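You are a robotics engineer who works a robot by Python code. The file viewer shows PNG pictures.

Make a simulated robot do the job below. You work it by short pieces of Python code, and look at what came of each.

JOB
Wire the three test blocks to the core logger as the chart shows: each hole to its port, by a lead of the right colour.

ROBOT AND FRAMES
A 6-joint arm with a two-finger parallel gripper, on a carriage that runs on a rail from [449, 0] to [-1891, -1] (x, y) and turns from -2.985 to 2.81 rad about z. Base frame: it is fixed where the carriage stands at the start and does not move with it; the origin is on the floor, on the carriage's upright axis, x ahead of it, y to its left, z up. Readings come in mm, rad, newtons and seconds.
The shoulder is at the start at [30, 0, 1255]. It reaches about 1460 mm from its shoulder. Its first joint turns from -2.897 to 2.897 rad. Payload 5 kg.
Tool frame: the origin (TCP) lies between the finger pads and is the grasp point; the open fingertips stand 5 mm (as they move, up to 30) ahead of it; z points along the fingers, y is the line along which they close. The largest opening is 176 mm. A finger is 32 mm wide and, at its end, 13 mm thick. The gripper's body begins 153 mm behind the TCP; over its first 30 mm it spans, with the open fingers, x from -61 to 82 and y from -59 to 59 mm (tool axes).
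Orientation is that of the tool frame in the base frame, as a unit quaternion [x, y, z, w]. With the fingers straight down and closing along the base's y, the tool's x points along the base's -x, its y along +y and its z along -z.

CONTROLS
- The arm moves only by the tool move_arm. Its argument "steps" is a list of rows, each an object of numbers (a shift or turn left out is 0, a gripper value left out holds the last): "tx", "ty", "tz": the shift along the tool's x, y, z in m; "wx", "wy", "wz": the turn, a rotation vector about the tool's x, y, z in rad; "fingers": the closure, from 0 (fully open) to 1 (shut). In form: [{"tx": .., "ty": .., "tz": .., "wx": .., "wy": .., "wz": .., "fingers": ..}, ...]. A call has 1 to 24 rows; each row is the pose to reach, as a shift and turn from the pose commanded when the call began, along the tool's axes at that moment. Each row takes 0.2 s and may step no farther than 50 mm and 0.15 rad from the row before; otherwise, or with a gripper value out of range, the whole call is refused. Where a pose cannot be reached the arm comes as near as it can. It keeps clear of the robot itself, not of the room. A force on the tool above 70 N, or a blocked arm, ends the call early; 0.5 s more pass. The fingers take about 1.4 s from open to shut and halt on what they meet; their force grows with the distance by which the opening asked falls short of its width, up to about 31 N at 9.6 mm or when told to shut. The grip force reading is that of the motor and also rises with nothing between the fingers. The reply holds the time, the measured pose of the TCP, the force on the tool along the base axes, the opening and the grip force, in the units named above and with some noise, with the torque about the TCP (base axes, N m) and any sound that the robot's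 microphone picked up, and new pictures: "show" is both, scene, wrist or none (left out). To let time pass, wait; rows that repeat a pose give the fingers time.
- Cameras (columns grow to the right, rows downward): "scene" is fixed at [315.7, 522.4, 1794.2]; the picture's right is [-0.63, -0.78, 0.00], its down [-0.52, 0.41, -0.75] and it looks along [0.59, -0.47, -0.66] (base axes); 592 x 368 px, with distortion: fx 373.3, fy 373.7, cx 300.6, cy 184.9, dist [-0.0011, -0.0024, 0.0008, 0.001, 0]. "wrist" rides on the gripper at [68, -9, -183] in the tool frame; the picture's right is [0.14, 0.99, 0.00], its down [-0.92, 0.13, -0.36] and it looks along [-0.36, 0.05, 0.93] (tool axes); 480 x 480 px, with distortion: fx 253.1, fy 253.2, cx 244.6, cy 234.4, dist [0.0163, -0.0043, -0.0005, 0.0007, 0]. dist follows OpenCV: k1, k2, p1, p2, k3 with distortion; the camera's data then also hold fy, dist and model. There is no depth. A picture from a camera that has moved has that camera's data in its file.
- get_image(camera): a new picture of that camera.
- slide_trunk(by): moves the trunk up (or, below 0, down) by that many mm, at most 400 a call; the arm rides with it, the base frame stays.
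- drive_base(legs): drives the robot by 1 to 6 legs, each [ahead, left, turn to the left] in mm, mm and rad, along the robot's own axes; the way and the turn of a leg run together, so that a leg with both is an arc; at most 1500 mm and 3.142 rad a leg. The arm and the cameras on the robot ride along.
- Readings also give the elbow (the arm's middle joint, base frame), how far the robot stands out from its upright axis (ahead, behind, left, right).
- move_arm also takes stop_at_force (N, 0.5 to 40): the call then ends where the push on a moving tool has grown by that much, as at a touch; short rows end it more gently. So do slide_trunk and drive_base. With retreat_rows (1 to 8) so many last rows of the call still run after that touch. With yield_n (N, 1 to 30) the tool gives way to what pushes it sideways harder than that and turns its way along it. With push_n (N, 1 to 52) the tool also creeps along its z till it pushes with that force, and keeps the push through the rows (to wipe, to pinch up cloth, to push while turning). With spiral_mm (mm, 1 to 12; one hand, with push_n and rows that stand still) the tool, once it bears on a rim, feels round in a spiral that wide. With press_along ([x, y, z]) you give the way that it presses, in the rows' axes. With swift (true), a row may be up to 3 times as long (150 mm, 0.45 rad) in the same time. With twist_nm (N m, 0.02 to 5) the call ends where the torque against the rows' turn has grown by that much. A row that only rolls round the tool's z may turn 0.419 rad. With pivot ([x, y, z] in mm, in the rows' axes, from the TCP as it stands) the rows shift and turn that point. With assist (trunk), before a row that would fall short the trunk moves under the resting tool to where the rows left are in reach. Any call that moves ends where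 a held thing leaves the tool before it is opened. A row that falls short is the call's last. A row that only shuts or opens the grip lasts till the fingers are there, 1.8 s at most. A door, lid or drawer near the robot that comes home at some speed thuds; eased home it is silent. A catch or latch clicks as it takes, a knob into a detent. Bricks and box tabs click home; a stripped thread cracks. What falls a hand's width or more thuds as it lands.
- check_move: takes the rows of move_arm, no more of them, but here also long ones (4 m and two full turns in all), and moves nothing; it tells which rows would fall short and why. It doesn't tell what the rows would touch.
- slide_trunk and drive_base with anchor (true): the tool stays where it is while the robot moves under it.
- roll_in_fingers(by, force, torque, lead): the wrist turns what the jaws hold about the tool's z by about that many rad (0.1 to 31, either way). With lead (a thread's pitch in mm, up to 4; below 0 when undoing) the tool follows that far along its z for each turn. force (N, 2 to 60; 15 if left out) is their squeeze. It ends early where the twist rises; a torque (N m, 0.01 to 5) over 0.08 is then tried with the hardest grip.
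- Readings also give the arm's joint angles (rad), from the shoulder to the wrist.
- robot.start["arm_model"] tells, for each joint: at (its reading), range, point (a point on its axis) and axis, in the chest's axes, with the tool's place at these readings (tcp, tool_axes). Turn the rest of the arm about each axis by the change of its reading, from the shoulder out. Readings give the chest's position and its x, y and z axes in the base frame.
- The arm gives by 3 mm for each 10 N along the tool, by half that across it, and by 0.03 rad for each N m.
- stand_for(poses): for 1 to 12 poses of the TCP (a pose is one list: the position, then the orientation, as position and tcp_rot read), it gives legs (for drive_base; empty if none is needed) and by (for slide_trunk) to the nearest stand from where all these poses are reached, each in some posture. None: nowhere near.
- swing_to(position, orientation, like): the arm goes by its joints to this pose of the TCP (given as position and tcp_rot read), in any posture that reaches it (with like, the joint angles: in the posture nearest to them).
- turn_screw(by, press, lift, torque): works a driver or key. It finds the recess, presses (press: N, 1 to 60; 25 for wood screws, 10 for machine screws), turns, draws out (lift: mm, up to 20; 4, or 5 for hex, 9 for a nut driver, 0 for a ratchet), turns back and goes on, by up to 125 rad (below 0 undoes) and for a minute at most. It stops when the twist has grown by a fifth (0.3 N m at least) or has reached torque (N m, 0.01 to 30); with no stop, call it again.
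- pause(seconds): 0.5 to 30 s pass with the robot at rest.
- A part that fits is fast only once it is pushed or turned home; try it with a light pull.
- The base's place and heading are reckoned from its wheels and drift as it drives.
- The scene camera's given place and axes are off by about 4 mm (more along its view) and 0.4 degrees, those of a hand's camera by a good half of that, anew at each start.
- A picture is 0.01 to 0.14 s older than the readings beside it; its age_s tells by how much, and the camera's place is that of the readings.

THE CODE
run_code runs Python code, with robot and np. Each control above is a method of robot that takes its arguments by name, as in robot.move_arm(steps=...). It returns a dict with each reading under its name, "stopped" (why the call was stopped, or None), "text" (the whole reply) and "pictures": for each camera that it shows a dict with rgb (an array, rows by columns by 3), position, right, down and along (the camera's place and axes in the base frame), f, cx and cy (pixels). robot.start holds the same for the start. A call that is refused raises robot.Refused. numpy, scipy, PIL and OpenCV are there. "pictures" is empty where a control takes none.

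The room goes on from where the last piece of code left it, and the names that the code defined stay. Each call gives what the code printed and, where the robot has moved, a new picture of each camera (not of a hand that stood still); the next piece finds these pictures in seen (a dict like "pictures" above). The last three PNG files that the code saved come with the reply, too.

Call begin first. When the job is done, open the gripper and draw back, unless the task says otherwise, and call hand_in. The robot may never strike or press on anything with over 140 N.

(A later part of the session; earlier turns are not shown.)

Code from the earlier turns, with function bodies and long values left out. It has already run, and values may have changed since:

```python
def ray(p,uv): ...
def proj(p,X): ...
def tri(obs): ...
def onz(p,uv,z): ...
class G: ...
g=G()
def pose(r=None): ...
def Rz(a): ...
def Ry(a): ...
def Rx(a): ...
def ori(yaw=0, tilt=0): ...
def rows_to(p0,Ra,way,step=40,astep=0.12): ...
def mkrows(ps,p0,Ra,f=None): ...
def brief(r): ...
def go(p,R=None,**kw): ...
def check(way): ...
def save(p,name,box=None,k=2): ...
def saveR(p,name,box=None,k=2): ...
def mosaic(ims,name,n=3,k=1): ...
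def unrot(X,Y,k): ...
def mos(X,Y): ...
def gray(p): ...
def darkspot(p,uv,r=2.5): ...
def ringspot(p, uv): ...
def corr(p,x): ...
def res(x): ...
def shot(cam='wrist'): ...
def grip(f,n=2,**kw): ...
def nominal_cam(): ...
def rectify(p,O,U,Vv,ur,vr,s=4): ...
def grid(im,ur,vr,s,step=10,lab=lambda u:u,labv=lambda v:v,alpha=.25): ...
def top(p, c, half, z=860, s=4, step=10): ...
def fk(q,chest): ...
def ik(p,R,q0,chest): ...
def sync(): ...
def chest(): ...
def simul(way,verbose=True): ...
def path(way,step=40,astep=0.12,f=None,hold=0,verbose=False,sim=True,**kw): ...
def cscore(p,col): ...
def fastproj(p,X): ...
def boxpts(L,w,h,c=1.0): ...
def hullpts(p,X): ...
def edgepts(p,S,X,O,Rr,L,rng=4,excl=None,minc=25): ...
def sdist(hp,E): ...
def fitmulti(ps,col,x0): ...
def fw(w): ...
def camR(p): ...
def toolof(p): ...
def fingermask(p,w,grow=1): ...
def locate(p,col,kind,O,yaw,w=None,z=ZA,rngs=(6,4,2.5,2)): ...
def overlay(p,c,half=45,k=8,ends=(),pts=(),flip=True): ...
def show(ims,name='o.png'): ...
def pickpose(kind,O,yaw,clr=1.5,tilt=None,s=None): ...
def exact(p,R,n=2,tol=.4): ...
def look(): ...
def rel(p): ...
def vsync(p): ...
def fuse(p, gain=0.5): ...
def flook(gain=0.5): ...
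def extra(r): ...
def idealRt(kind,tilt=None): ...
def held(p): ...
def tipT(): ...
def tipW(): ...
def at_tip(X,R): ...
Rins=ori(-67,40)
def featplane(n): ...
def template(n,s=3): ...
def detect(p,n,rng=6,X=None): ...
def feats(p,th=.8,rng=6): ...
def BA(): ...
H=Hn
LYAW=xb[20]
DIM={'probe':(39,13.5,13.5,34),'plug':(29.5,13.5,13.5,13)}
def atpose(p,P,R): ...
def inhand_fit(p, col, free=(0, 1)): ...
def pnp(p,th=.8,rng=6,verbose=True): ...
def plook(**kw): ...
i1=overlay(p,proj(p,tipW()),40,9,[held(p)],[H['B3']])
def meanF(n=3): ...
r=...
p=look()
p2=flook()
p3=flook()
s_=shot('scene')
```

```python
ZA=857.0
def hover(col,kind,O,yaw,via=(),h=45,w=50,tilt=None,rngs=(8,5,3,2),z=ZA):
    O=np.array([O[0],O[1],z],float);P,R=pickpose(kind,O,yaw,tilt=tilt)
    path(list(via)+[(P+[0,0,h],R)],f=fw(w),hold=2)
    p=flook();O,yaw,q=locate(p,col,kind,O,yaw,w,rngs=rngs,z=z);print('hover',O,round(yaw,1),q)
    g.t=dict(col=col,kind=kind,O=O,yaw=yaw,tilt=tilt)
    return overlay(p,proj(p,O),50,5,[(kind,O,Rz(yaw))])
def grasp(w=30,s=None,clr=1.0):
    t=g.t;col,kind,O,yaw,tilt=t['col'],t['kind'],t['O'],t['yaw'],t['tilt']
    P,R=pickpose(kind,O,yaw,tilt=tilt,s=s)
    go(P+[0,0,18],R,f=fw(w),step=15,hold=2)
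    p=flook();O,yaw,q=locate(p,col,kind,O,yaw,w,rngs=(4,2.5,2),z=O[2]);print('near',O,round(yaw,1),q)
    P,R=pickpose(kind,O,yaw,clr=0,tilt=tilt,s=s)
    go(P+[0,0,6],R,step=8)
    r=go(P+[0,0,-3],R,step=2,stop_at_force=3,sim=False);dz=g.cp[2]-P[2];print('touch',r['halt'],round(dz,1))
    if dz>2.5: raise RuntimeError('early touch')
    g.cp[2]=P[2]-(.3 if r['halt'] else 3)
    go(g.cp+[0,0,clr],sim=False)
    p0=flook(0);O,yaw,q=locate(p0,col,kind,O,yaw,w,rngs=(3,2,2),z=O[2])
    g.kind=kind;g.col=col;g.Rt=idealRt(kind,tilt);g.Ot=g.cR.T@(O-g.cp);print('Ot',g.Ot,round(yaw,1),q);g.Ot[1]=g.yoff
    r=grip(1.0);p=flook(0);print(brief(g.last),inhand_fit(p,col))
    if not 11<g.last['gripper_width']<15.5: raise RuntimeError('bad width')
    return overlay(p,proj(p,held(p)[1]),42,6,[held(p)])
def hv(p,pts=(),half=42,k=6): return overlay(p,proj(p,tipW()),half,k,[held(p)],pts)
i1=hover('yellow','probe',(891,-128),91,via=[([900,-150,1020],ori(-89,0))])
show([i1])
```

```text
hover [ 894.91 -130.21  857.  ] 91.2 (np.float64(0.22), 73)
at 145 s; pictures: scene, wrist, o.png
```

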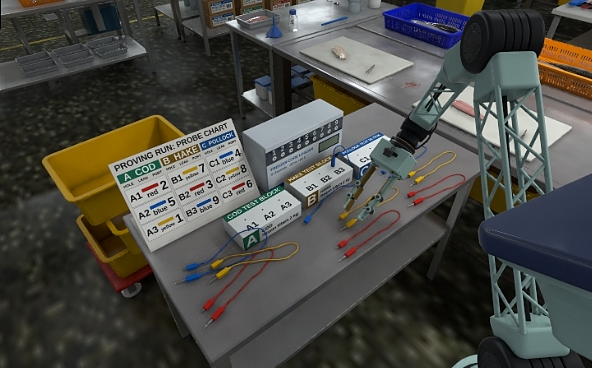

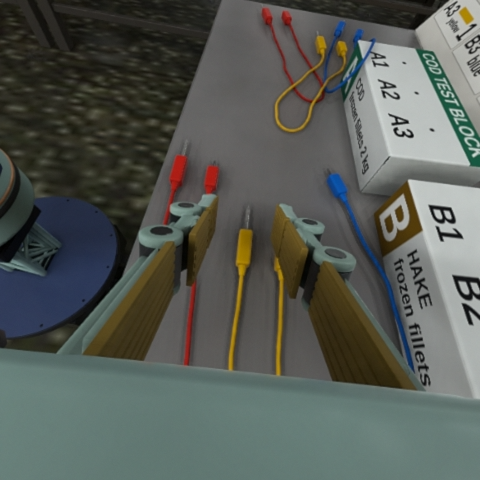

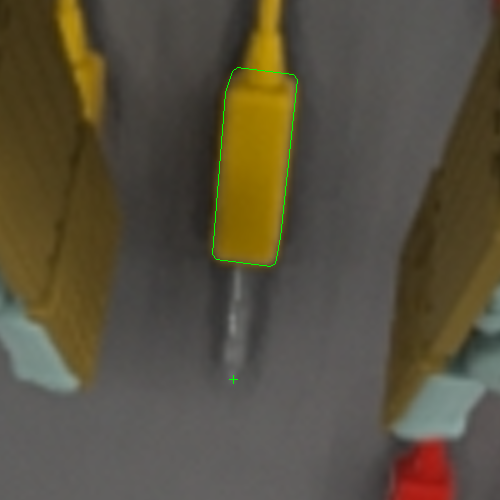

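```python
i1=grasp()
go(g.cp+[0,0,80],step=20)
Rins=ori(-85,40)
path([at_tip([960,-70,1010],ori(-85,0)),at_tip([1020,-50,1010],Rins),at_tip(H['B1']+[-20,20,55],Rins),at_tip(H['B1']+[0,0,25],Rins)],step=25,astep=.1,hold=1)
p=plook();print(brief(g.last),g.last['joint angles'],tipW()-H['B1'])
show([i1,hv(p,[H['B1']])])
```

```text
near [ 893.54 -131.07  857.  ] 91.3 (np.float64(0.27), 80)
  >> stopped in row 5: the force on the tool changed by as much as was asked; the commanded pose now lies on the row's line, as far along as the tool got
touch True 1.5
Ot [ 6.05  0.82 45.5 ] 91.1 (np.float64(0.21), 84)
t=150.7 p=[893.2, -169.7, 881.6] F=[-0.1, 0.0, -0.4] T=[0.0, 0.01, -0.01] w=14.2 gf=30.7 stop=None (array([ 0.08, -0.03]), array([ 6.1 ,  0.77, 45.56]), np.float64(0.42), 84)
pnp ['B1', 1, 2, 3] [ 0.78 -0.89 -0.85 -1.89  2.81 -2.79] res 0.27
t=157.5 p=[1105.3, -96.2, 1011.5] F=[-0.2, -0.1, -1.0] T=[0.02, -0.01, 0.02] w=14.2 gf=30.6 stop=None [-0.148, 0.653, 0.0, 1.628, -0.822, 1.086, 2.112] [ 2.08  1.6  24.47]
at 158 s; pictures: scene, wrist, o.png
```

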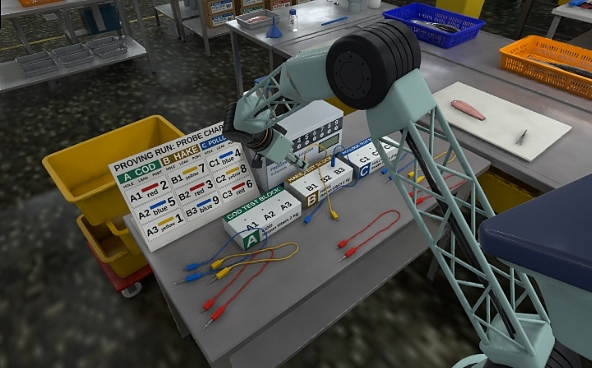

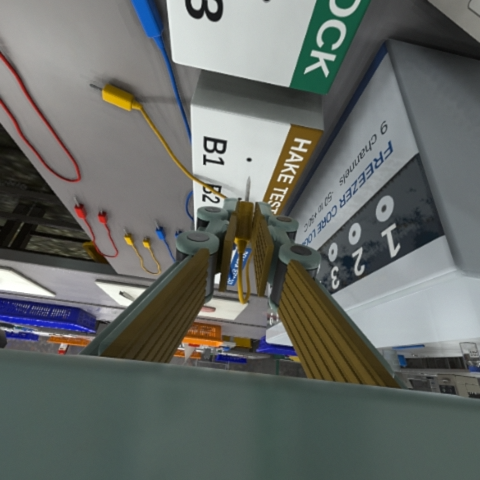

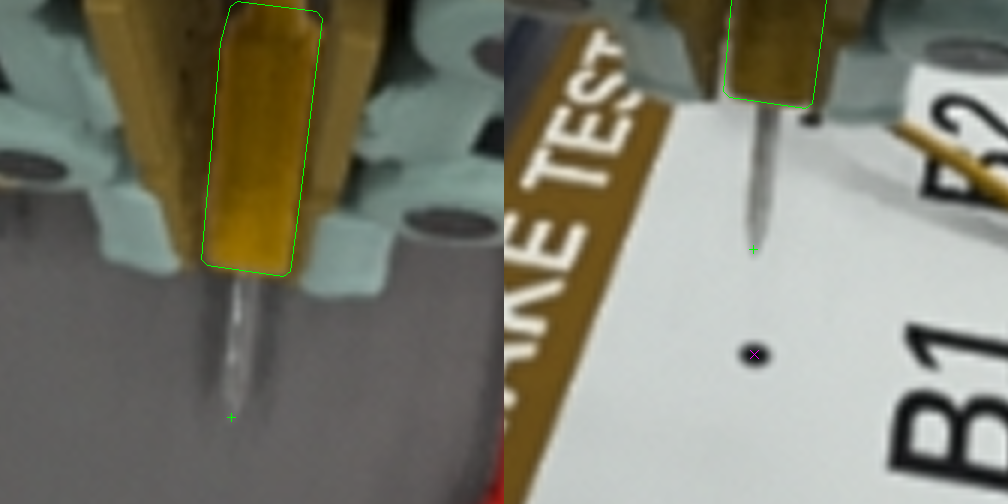

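```python
s_=shot('scene');save(s_,'s.png',(250,120,400,270),7)
saveR(p,'w.png',(60,0,360,330),3)
```

```text
at 158 s; pictures: s.png, w.png
```

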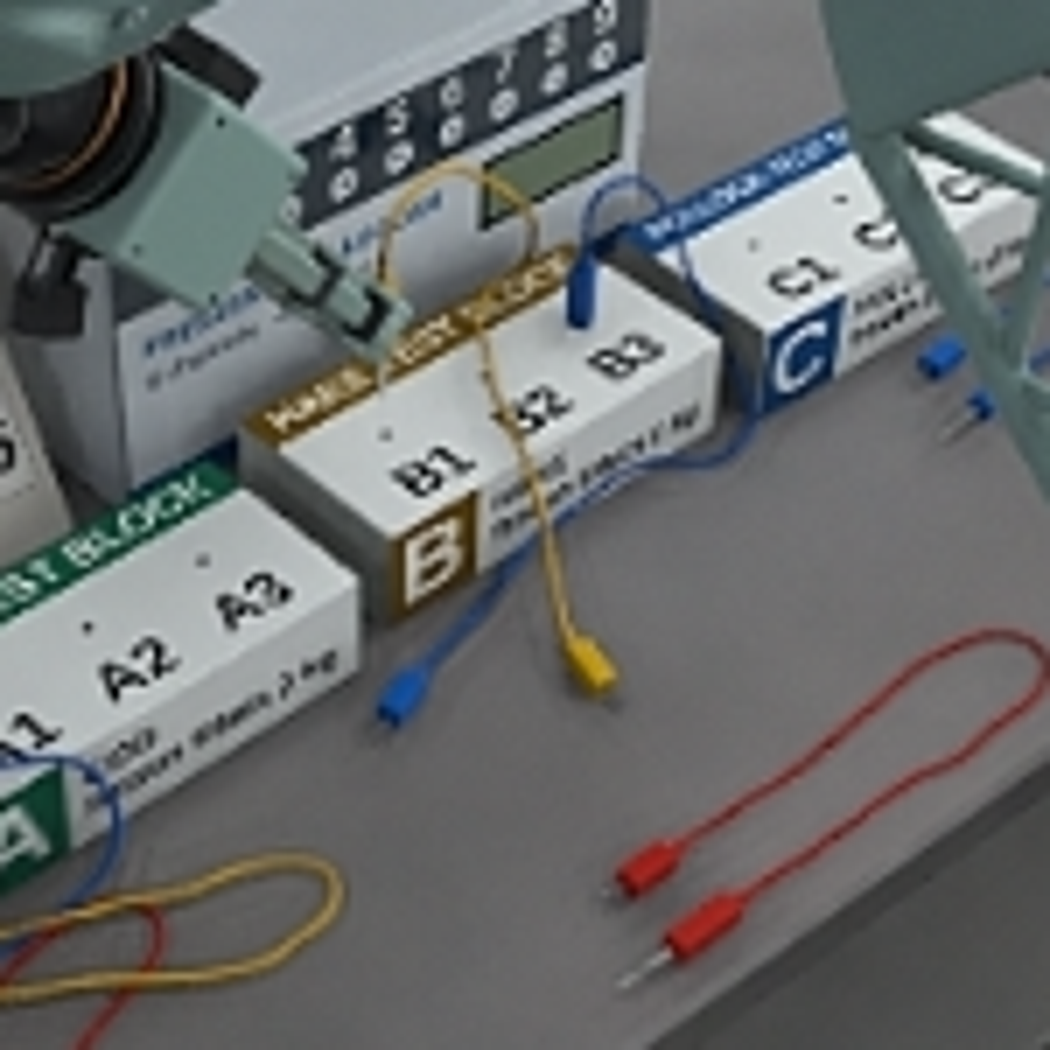

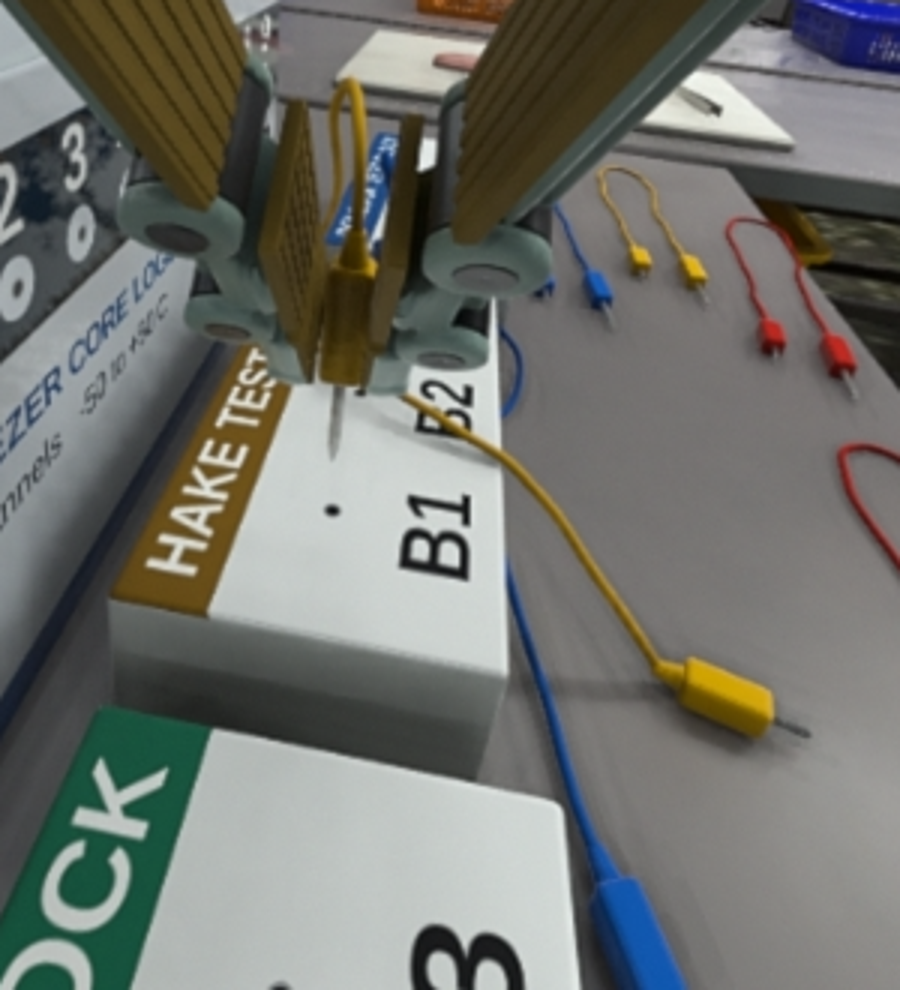

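```python
def aim(n,Rins,ax,dists=(8,3)):
    for d in dists:
        go(*at_tip(H[n]-ax*d,Rins),step=10,hold=1)
        p=plook();print(' aim',d,tipW()-H[n])
    return p
def depth(n,ax): return float((tipW()-H[n])@ax)
def push_probe(n,Rins):
    ax=np.array([0,0,-1.]);F0=meanF(4)
    go(*at_tip(H[n]-ax*2,Rins),sim=False)
    r=go(*at_tip(H[n]+ax*11,Rins),step=2,stop_at_force=6,sim=False)
    Fm=meanF()-F0;print(' in',round(depth(n,ax),1),Fm,r['halt'])
    if r['halt'] and depth(n,ax)<6: return False
    snap=False
    for i in range(16):
        lat=Fm-ax*(Fm@ax);lat=lat*.25 if np.linalg.norm(lat)>1.2 else lat*0
        d=depth(n,ax);r=go(g.cp+ax*(4 if d<27 else 2)+np.clip(lat,-.8,.8),sim=False);snap|='snap' in r['text']
        Fm=meanF()-F0;snap|='snap' in g.last['text']
        print('  ',round(depth(n,ax),1),Fm,end=';')
        if -Fm@ax>14 or depth(n,ax)>42:break
    print('\n snap',snap,g.last['position'])
    g.F0=F0;g.Fm=Fm
    return snap
def pulltest(ax,pull=3.0):
    f=-g.Fm@ax;p0=np.array(g.last['position'])
    go(g.cp-ax*(f*.3),sim=False);Fm=meanF()-g.F0;out=0
    for i in range(4):
        if Fm@ax>pull-.7:break
        go(g.cp-ax*.6,sim=False);out+=.6;Fm=meanF()-g.F0
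    print(' pull',round(Fm@ax,1),'moved',round((np.array(g.last['position'])-p0)@-ax,1))
    ok=Fm@ax>pull-.7
    go(g.cp+ax*(Fm@ax*.3+2.7),sim=False);Fm=meanF()-g.F0;print(' reseat',round(-Fm@ax,1))
    go(g.cp-ax*(-Fm@ax*.3-.3),sim=False)
    return ok
Rins=ori(-85,40)
path([at_tip(H['B1']+[-20,20,70],Rins),at_tip(H['A3']+[-20,0,70],Rins),at_tip(H['A3']+[0,0,30],Rins)],step=20,hold=1)
p=plook();DN=np.array([0,0,-1.])
p=aim('A3',Rins,DN)
show([hv(p,[H['A3']],36,9)])
```

```text
pnp ['A2', 'A3', 1] [-0.82  0.12 -0.77 -0.9  -1.39  0.83] res 0.16
pnp ['A2', 'A3'] [-0.35 -0.19 -0.19  0.35 -0.75 -0.54] res 0.04
 aim 8 [-0.53 -0.18  8.02]
pnp ['A2', 'A3'] [ 0.1  -0.01 -0.04  0.12 -0.28  0.4 ] res 0.06
 aim 3 [0.6  0.13 2.55]
at 164 s; pictures: scene, wrist, o.png
```

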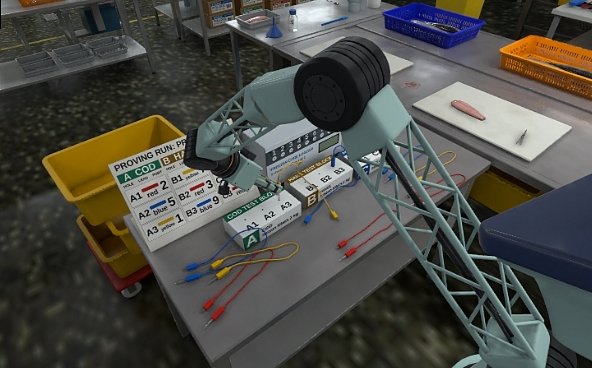

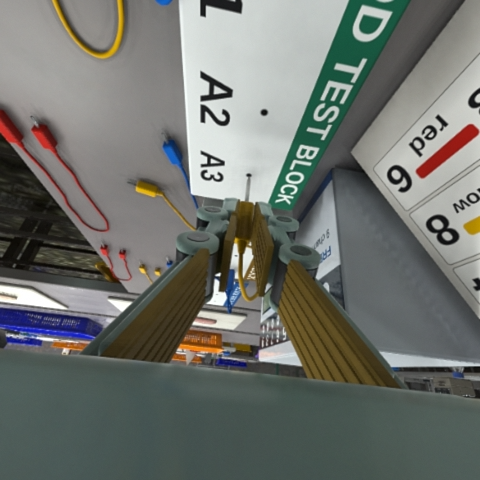

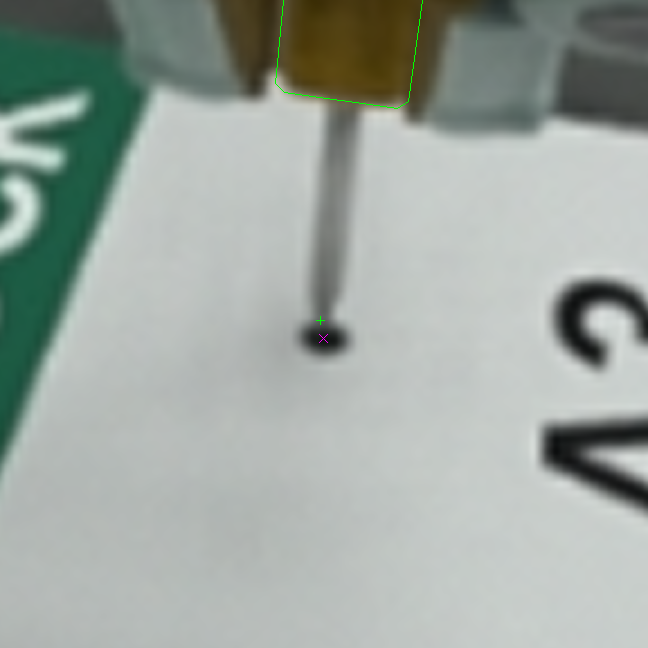

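```python
def release(w=26,back=60):
    grip(fw(w));go(g.cp-g.cR[:,2]*back,step=15);print(' released',brief(g.last))
ok=push_probe('A3',Rins)
if ok and pulltest(DN):
    release()
    path([(g.cp+[-40,20,50],ori(-80,20)),([940,-60,1060],ori(-30,5))],hold=1,f=fw(120))
    p=flook();saveR(p,'w.png',(0,0,480,400),2)
```

```text
in 11.0 [-2.58  2.38  2.13] False
   15.0 [-1.08  0.64  2.1 ];   19.0 [-0.14  0.78  3.03];   23.0 [0.42 1.52 7.56];   27.0 [-0.37  0.19  6.04];   29.0 [-0.9  -0.28  6.58];   31.0 [-0.43 -0.09  6.88];   33.0 [0.22 0.99 5.9 ];  >> heard: snap
   35.0 [0.84 0.95 8.11];   37.0 [-0.74 -0.11 13.38];   39.0 [-1.3  -1.47 18.85];
 snap True [1085.9, 32.6, 955.2]
 pull 3.3 moved 0.5
 reseat 4.2
 released t=189.2 p=[1082.5, 70.2, 999.8] F=[0.2, 0.3, -0.5] T=[0.03, -0.02, -0.01] w=26.1 gf=0.0 stop=None
at 192 s; pictures: scene, wrist, w.png
```

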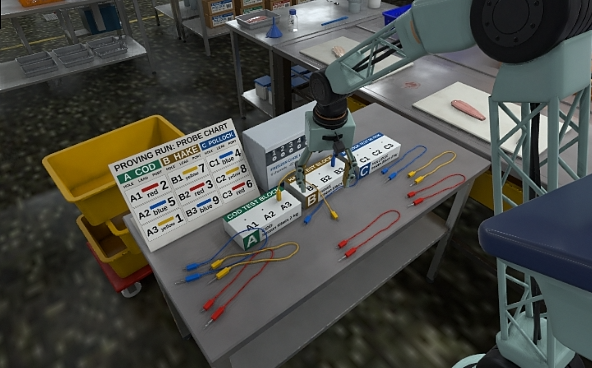

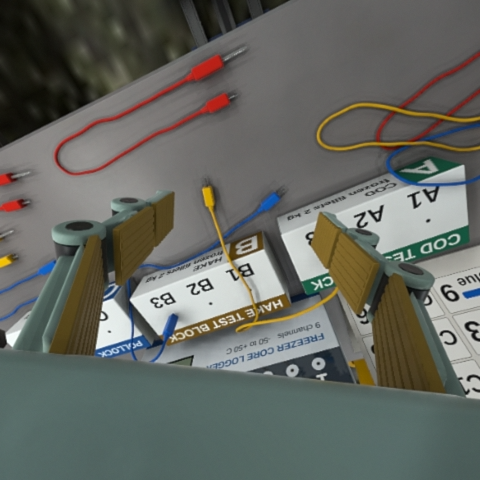

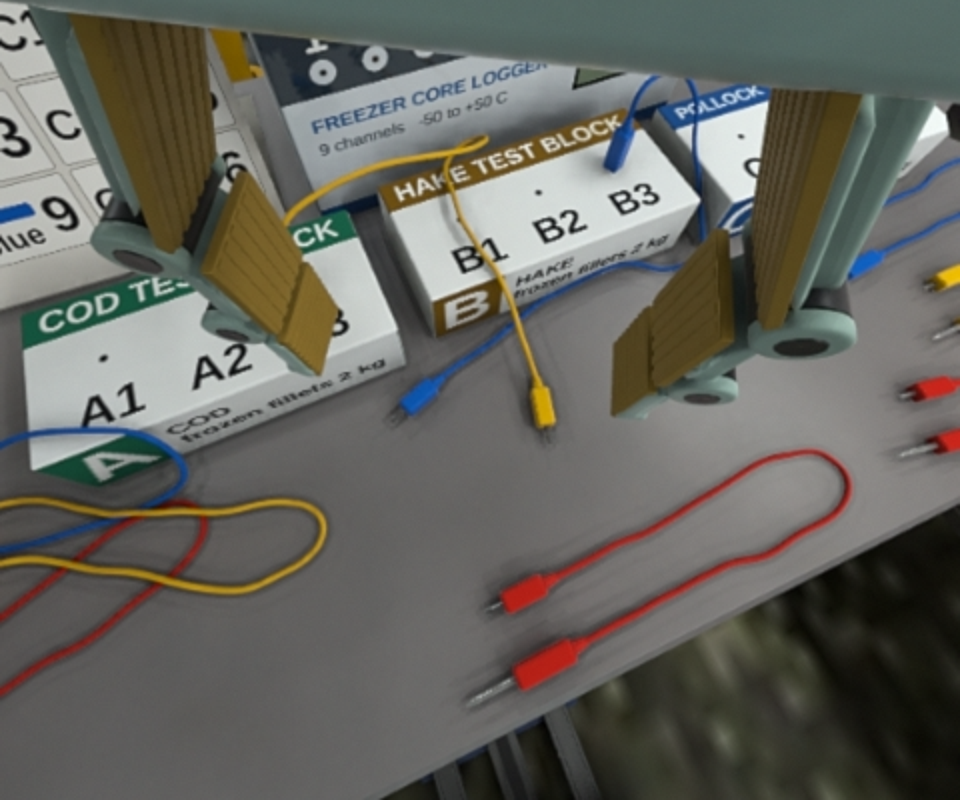

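```python
def pix(p,X,Y,box,k,z=ZA):
    x0,y0,x1,y1=box
    u=np.array([x1-1-((X+.5)/k-.5),y1-1-((Y+.5)/k-.5)]);return onz(p,u,z)
bx=(0,0,480,400)
def endfrom(p,front,rear,box=bx,k=2):
    a=pix(p,*front,box,k);b=pix(p,*rear,box,k);d=a-b;return a,np.degrees(np.arctan2(d[1],d[0]))
O,yaw=endfrom(p,(545,425),(540,388));O,yaw,q=locate(p,'yellow','plug',O,yaw);print(O,yaw,q)
Ob,yb=endfrom(p,(403,411),(436,385));print(locate(p,'blue','plug',Ob,yb))
P,R=pickpose('plug',O,yaw)
simul([([960,-110,1040],ori(60,0)),([960,-110,1000],ori(yaw,0)),(P,R)])
show([top(p,(980,-90),(110,110),857,3,20)])
```

```text
[ 941.57 -127.25  857.  ] 166.005770332678 (np.float64(0.32), 36)
(array([992.56, -31.09, 857.  ]), np.float64(114.06430829634013), (np.float64(0.25), 36))
SIM BAD min [ 0.08  0.32  0.    1.79 -0.04  0.81 -3.1 ] max [0.2  0.65 0.   1.94 0.01 0.91 0.36] 1.5158245029548805e-15
at 192 s; pictures: o.png
```

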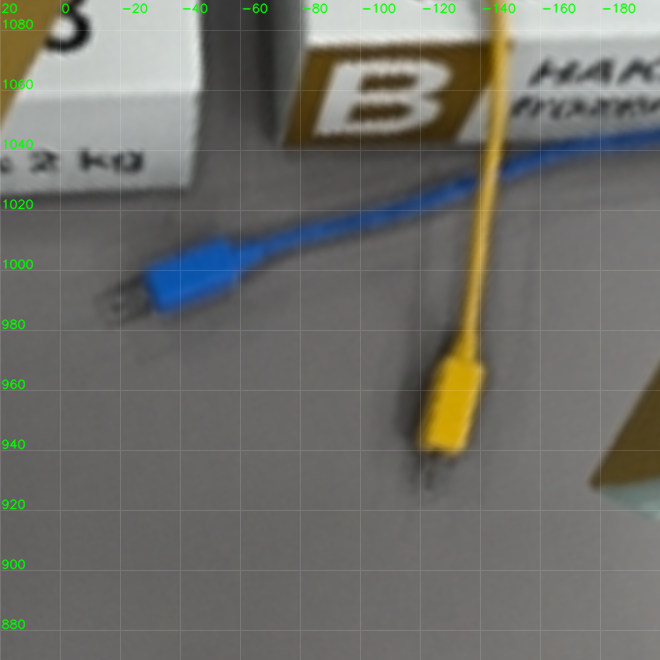

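```python
def turned(kind,O,yaw,dy):
    L=DIM[kind][0];c=O-Rz(yaw)[:,0]*L/2;return c+Rz(yaw+dy)[:,0]*L/2,yaw+dy
def hover(col,kind,O,yaw,via=(),h=45,w=50,tilt=None,rngs=(8,5,3,2),z=ZA,dy=0):
    O=np.array([O[0],O[1],z],float);P,R=pickpose(kind,*turned(kind,O,yaw,dy),tilt=tilt)
    path(list(via)+[(P+[0,0,h],R)],f=fw(w),hold=2)
    p=flook();O,yaw,q=locate(p,col,kind,O,yaw,w,rngs=rngs,z=z);print('hover',O,round(yaw,1),q)
    g.t=dict(col=col,kind=kind,O=O,yaw=yaw,tilt=tilt,dy=dy)
    return overlay(p,proj(p,O),50,5,[(kind,O,Rz(yaw))])
def grasp(w=30,s=None,clr=1.0):
    t=g.t;col,kind,O,yaw,tilt,dy=t['col'],t['kind'],t['O'],t['yaw'],t['tilt'],t['dy']
    P,R=pickpose(kind,*turned(kind,O,yaw,dy),tilt=tilt,s=s)
    go(P+[0,0,18],R,f=fw(w),step=15,hold=2)
    p=flook();O,yaw,q=locate(p,col,kind,O,yaw,w,rngs=(4,2.5,2),z=O[2]);print('near',O,round(yaw,1),q)
    P,R=pickpose(kind,*turned(kind,O,yaw,dy),clr=0,tilt=tilt,s=s)
    go(P+[0,0,6],R,step=8)
    r=path([(P+[0,0,-3],R)],step=2,stop_at_force=3,sim=False);dz=g.cp[2]-P[2];print('touch',r['halt'],round(dz,1))
    if dz>3: raise RuntimeError('early touch')
    g.cp=P-[0,0,(.3 if r['halt'] else 3)];g.cR=R
    go(g.cp+[0,0,clr],sim=False)
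    p0=flook(0);O,yaw,q=locate(p0,col,kind,O,yaw,w,rngs=(3,2,2),z=O[2]);O,yaw=turned(kind,O,yaw,dy)
    g.kind=kind;g.col=col;g.Rt=idealRt(kind,tilt);g.Ot=g.cR.T@(O-g.cp);print('Ot',g.Ot,round(yaw,1),q);g.Ot[1]=g.yoff
    r=grip(1.0);p=flook(0);print(brief(g.last),inhand_fit(p,col))
    if not 11<g.last['gripper_width']<15.5: raise RuntimeError('bad width')
    return overlay(p,proj(p,held(p)[1]),42,6,[held(p)])
i1=hover('yellow','plug',O,yaw,via=[([950,-100,1050],ori(60,0)),([950,-110,1000],ori(154,5))],dy=-13)
print(g.last['joint angles']);show([i1])
```

```text
hover [ 940.73 -127.18  857.  ] 165.4 (np.float64(0.29), 58)
[0.218, 0.606, 0.0, 1.766, 0.059, 0.974, -2.93]
at 200 s; pictures: scene, wrist, o.png
```

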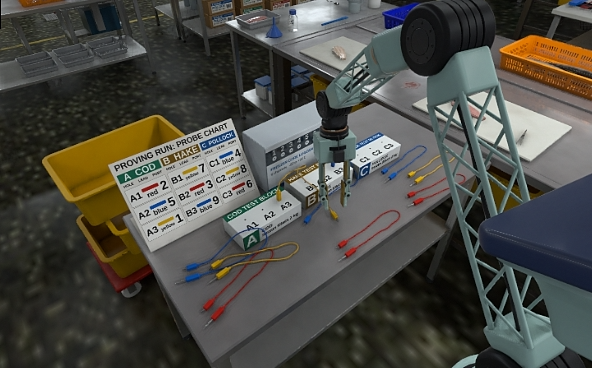

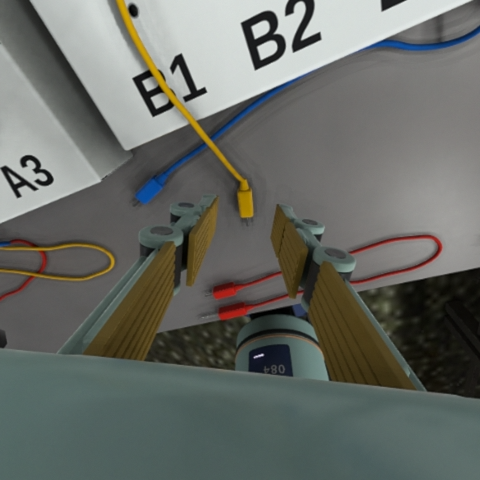

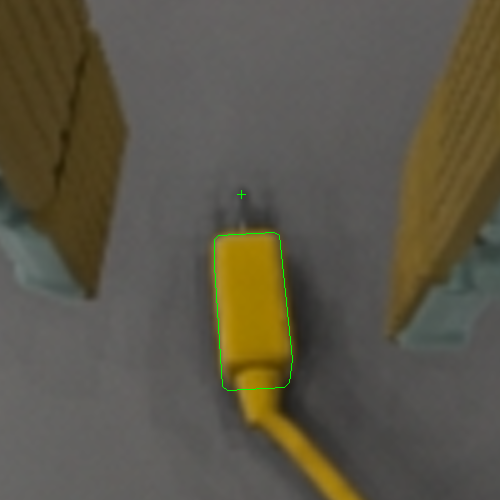

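```python
i1=grasp(w=34)
go(g.cp+[0,0,60],step=20)
Rp=ori(LYAW,12);AX=Rz(LYAW)[:,0]
path([([930,-70,1010],ori(120,12)),([930,-30,1050],ori(50,12)),at_tip([1000,-30,1030],Rp)],step=25,astep=.12,hold=1)
p=plook();print(brief(g.last))
show([i1,hv(p,[H[1]])])
s_=shot('scene');save(s_,'s.png',(230,110,400,270),6)
```

```text
near [ 942.01 -127.67  857.  ] 165.1 (np.float64(0.22), 61)
  >> stopped in row 5: the force on the tool changed by as much as was asked; the commanded pose now lies on the row's line, as far along as the tool got
touch True 0.8
Ot [-18.89   1.63  29.49] 151.8 (np.float64(0.3), 61)
t=205.1 p=[966.1, -135.9, 883.6] F=[0.1, -0.8, 0.4] T=[0.0, 0.0, -0.03] w=14.2 gf=30.9 stop=None (array([-0.45, -0.08]), array([-18.45,   0.72,  29.39]), np.float64(0.36), 36)
pnp ['A1', 'B2', 1, 5, 6, 7, 8] [ 0.15  0.12 -1.6  -2.02 -1.41  0.21] res 0.1
t=212.0 p=[961.8, -32.7, 1057.4] F=[-0.1, -0.2, -0.2] T=[0.0, 0.03, -0.01] w=14.2 gf=30.7 stop=None
at 212 s; pictures: scene, wrist, o.png, s.png
```

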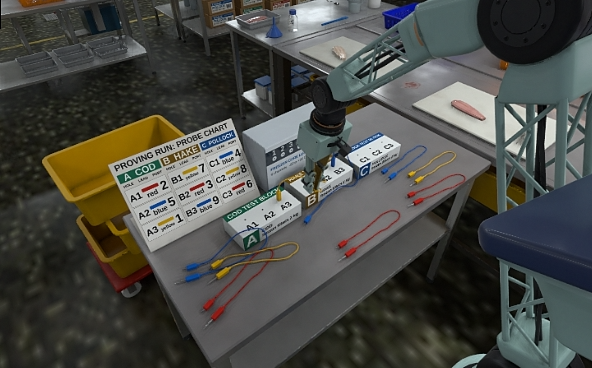

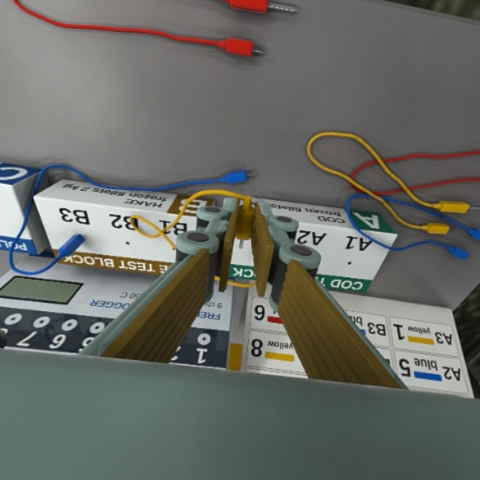

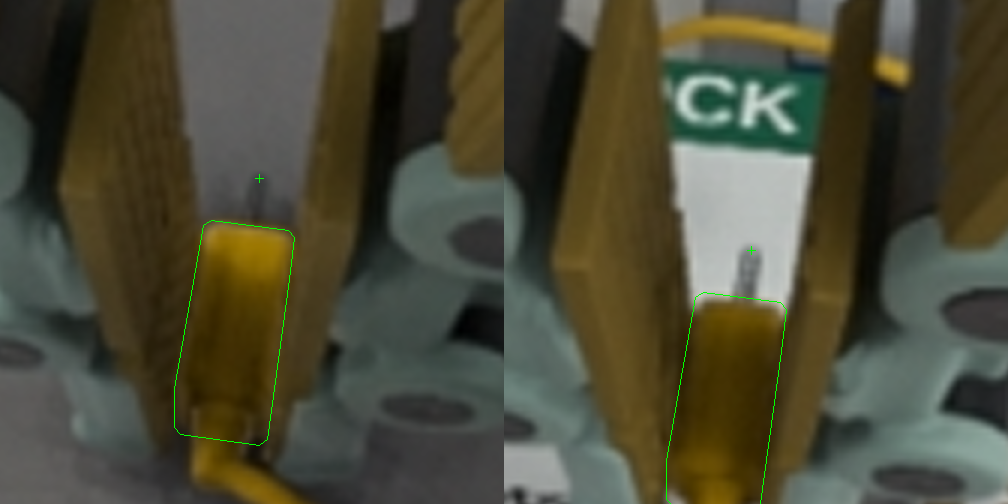

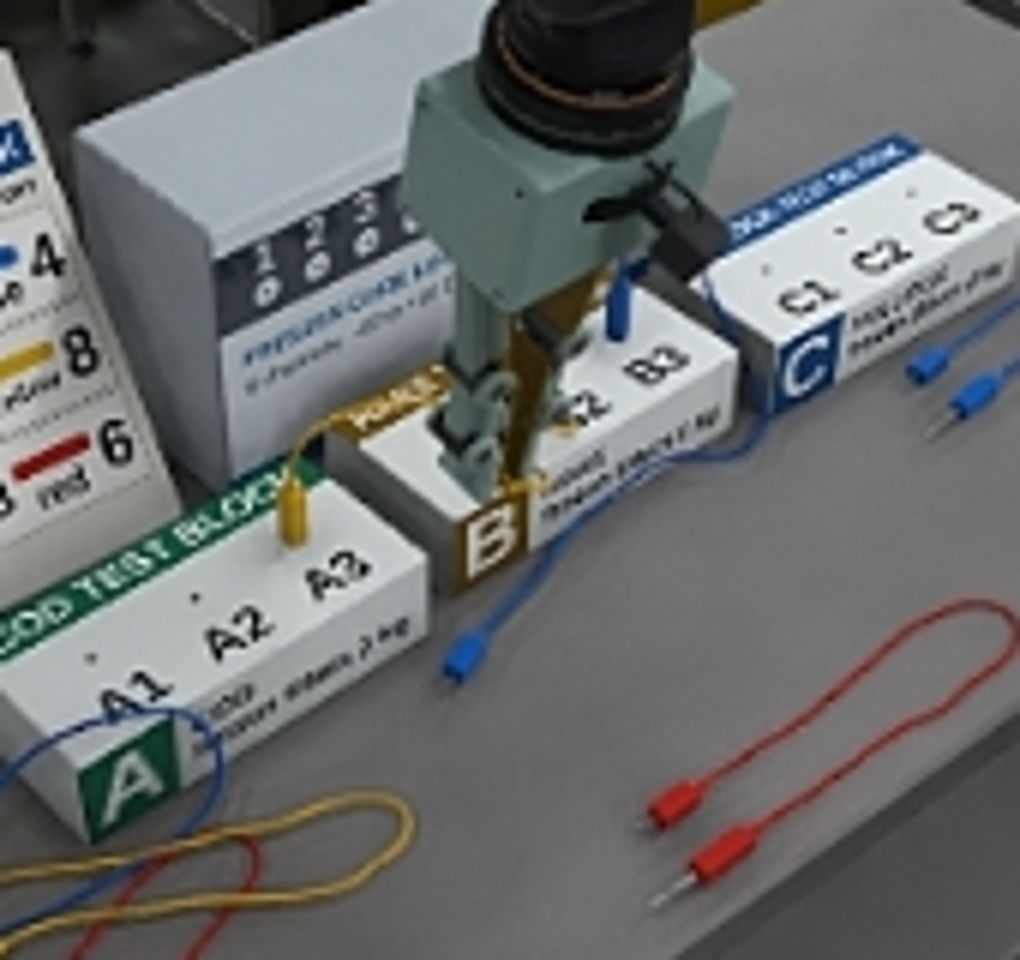

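```python
path([at_tip([930,60,1010],Rp),at_tip([900,170,990],Rp)],step=20,hold=1,stop_at_force=None) if False else None
path([at_tip([940,60,1010],Rp),at_tip([930,190,1000],Rp)],step=20,hold=1)
p=flook();print(brief(g.last))
s_=shot('scene');save(s_,'s.png',(200,110,400,290),5)
```

```text
t=215.3 p=[894.2, 188.6, 1024.6] F=[0.1, 0.4, 0.3] T=[-0.02, 0.01, 0.02] w=14.2 gf=30.6 stop=None
at 215 s; pictures: scene, wrist, s.png
```

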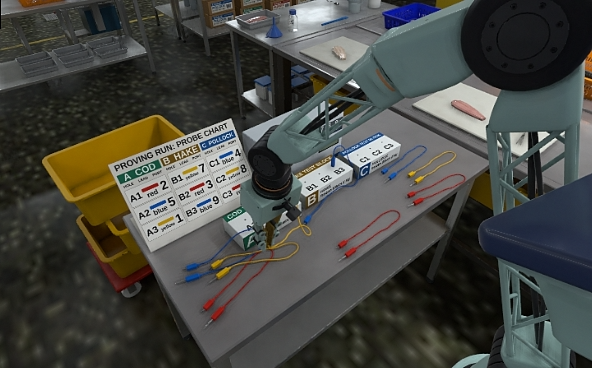

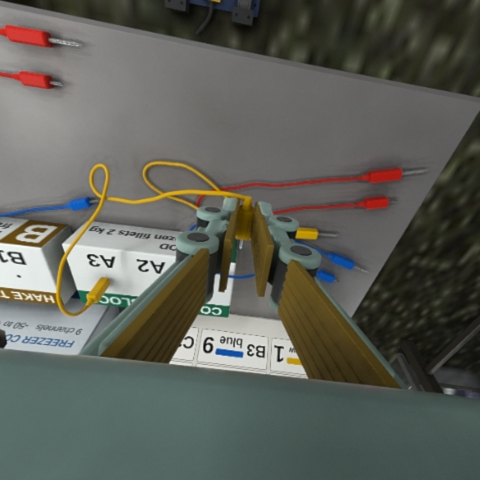

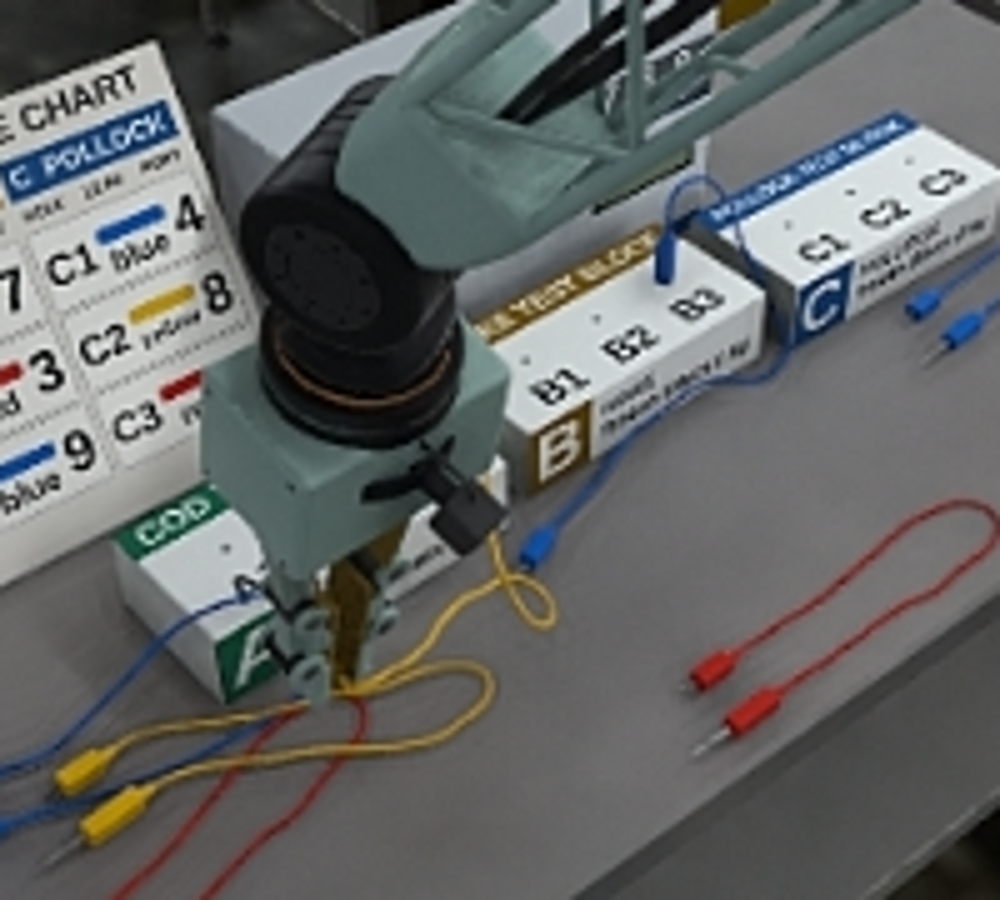

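```python
path([at_tip([980,60,1040],Rp),at_tip([1090,-45,1045],Rp),at_tip(H[1]-AX*45+[0,0,20],Rp),at_tip(H[1]-AX*25,Rp)],step=20,hold=1)
p=plook();print(brief(g.last),tipW()-H[1])
show([hv(p,[H[1]],50,7)])
s_=shot('scene');save(s_,'s.png',(200,110,400,290),5)
```

```text
pnp ['A1', 'A2', 'B1', 'B2', 1, 3, 4, 5, 6] [-1.17 -0.54  0.4   0.03 -1.58  0.33] res 0.12
t=220.5 p=[1134.3, -57.7, 1022.3] F=[0.2, -0.5, 0.2] T=[0.01, 0.01, -0.03] w=14.2 gf=30.4 stop=None [-24.64  -2.36  -1.49]
at 221 s; pictures: scene, wrist, o.png, s.png
```

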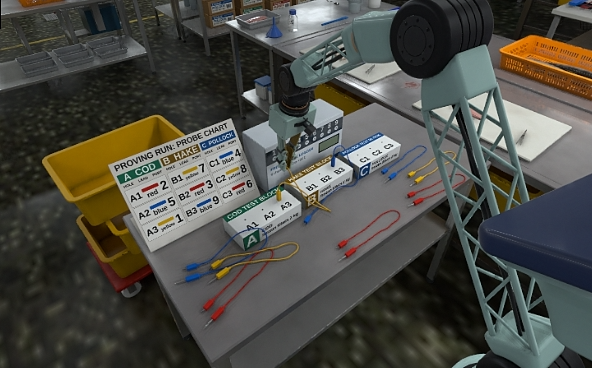

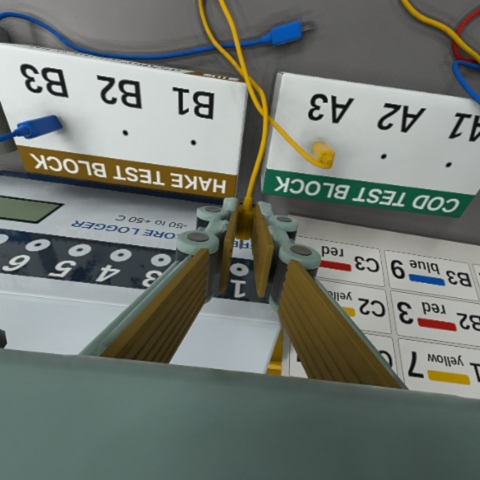

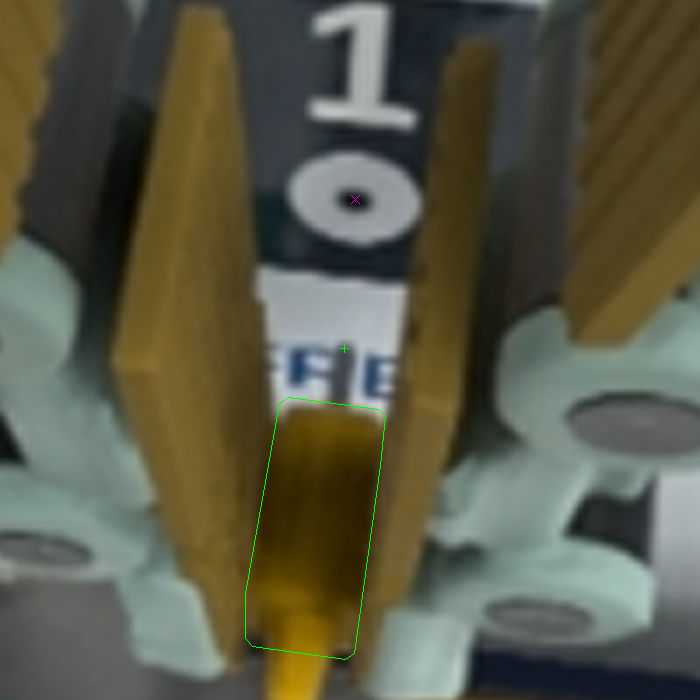

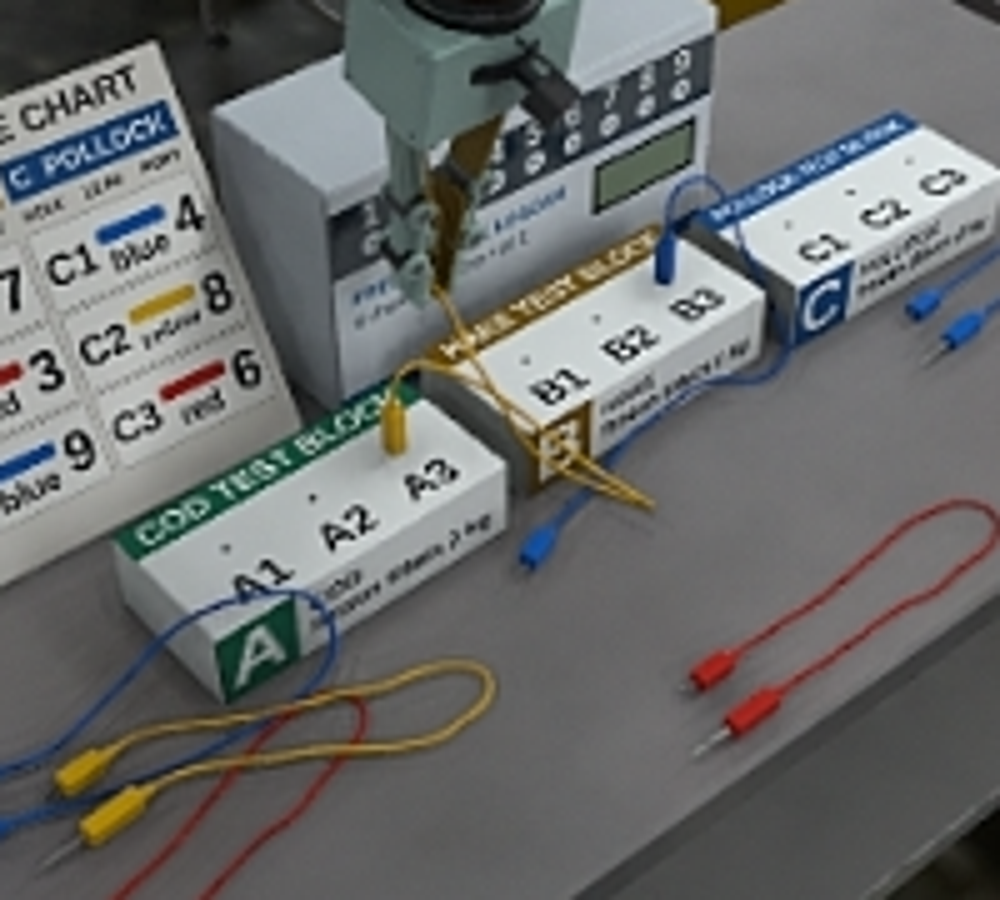

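```python
p=aim(1,Rp,AX,(10,4));i1=hv(p,[H[1]],30,10)
g.F0=meanF(4)
go(*at_tip(H[1]-AX*3,Rp),sim=False)
r=go(*at_tip(H[1]+AX*5,Rp),step=1.5,stop_at_force=4,sim=False)
Fm=meanF()-g.F0;print(depth(1,AX),Fm,r['halt'])
p=look();show([i1,hv(fuse(p,0),[H[1]],30,10)])
```

```text
pnp ['A1', 'A2', 'B1', 'B2', 1, 3, 4, 5, 6] [ 0.03  0.55 -0.06  0.09 -0.28  0.85] res 0.14
 aim 10 [-9.46  0.31  0.23]
pnp ['A1', 'A2', 'B1', 'B2', 1, 3, 4, 5, 6] [ 0.12  0.2  -0.5   0.41 -0.72  1.29] res 0.09
 aim 4 [-4.58 -0.22  0.61]
  >> stopped in row 4: the force on the tool changed by as much as was asked; the commanded pose now lies on the row's line, as far along as the tool got
-2.2029243684082838 [-1.91  0.46  0.33] True
at 226 s; pictures: scene, wrist, o.png
```

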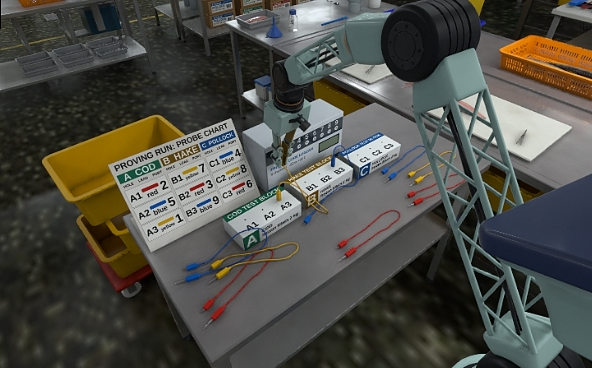

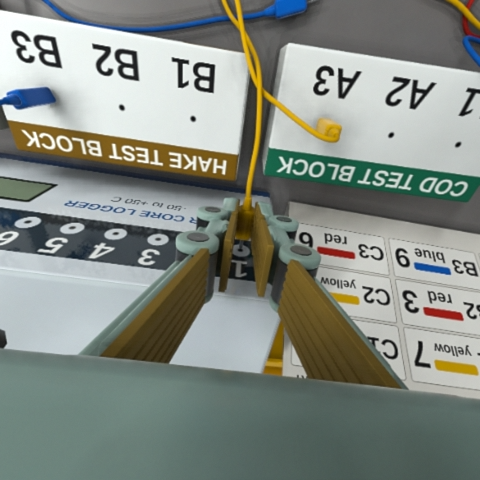

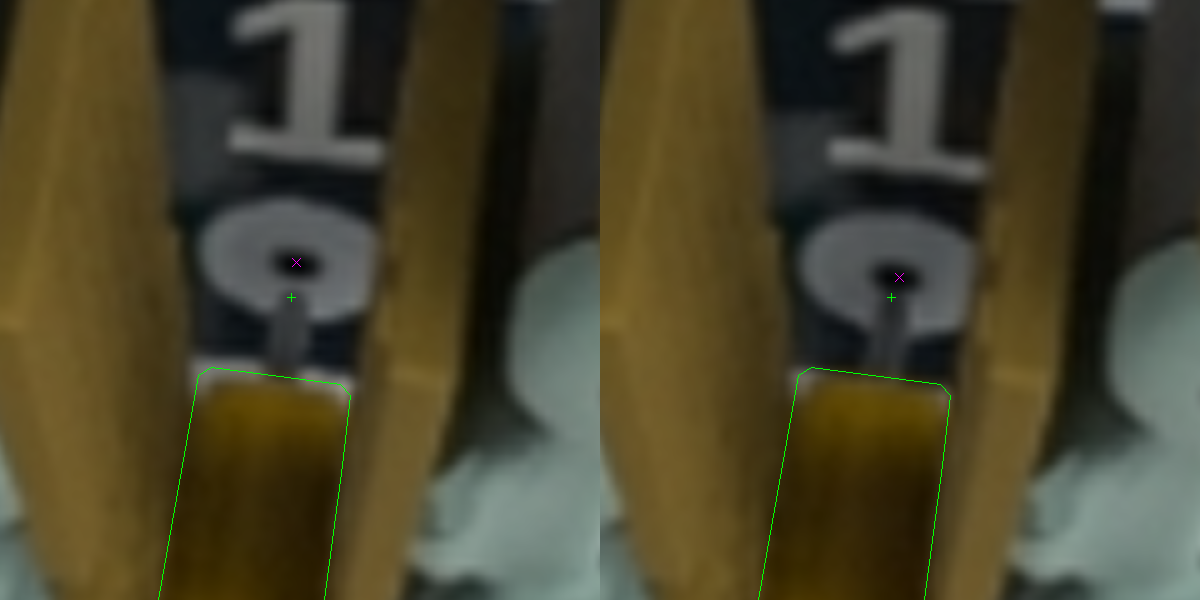

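```python
go(g.cp-AX*2,sim=False);go(g.cp+[0,0,2.8],sim=False,hold=1)
p=plook();print(tipW()-H[1]);i1=hv(p,[H[1]],30,10)
r=go(g.cp+AX*8,step=1.5,stop_at_force=4,sim=False)
Fm=meanF()-g.F0;print(depth(1,AX),Fm,r['halt'])
p=plook();print(tipW()-H[1]);show([i1,hv(p,[H[1]],30,10)])
```

```text
pnp ['A1', 'A2', 'B1', 'B2', 3, 4, 5, 6] [-0.19 -0.2   0.01  0.31 -0.12 -0.13] res 0.06
[-4.42  0.52  1.78]
  >> stopped in row 5: the force on the tool changed by as much as was asked; the commanded pose now lies on the row's line, as far along as the tool got
-0.7738752334748602 [-0.49 -0.19  0.05] True
pnp ['A1', 'A2', 'B1', 'B2', 3, 4, 5, 6] [-0.72  0.08  0.19 -0.53 -1.26 -0.51] res 0.08
[-0.45  0.3   2.46]
at 230 s; pictures: scene, wrist, o.png
```

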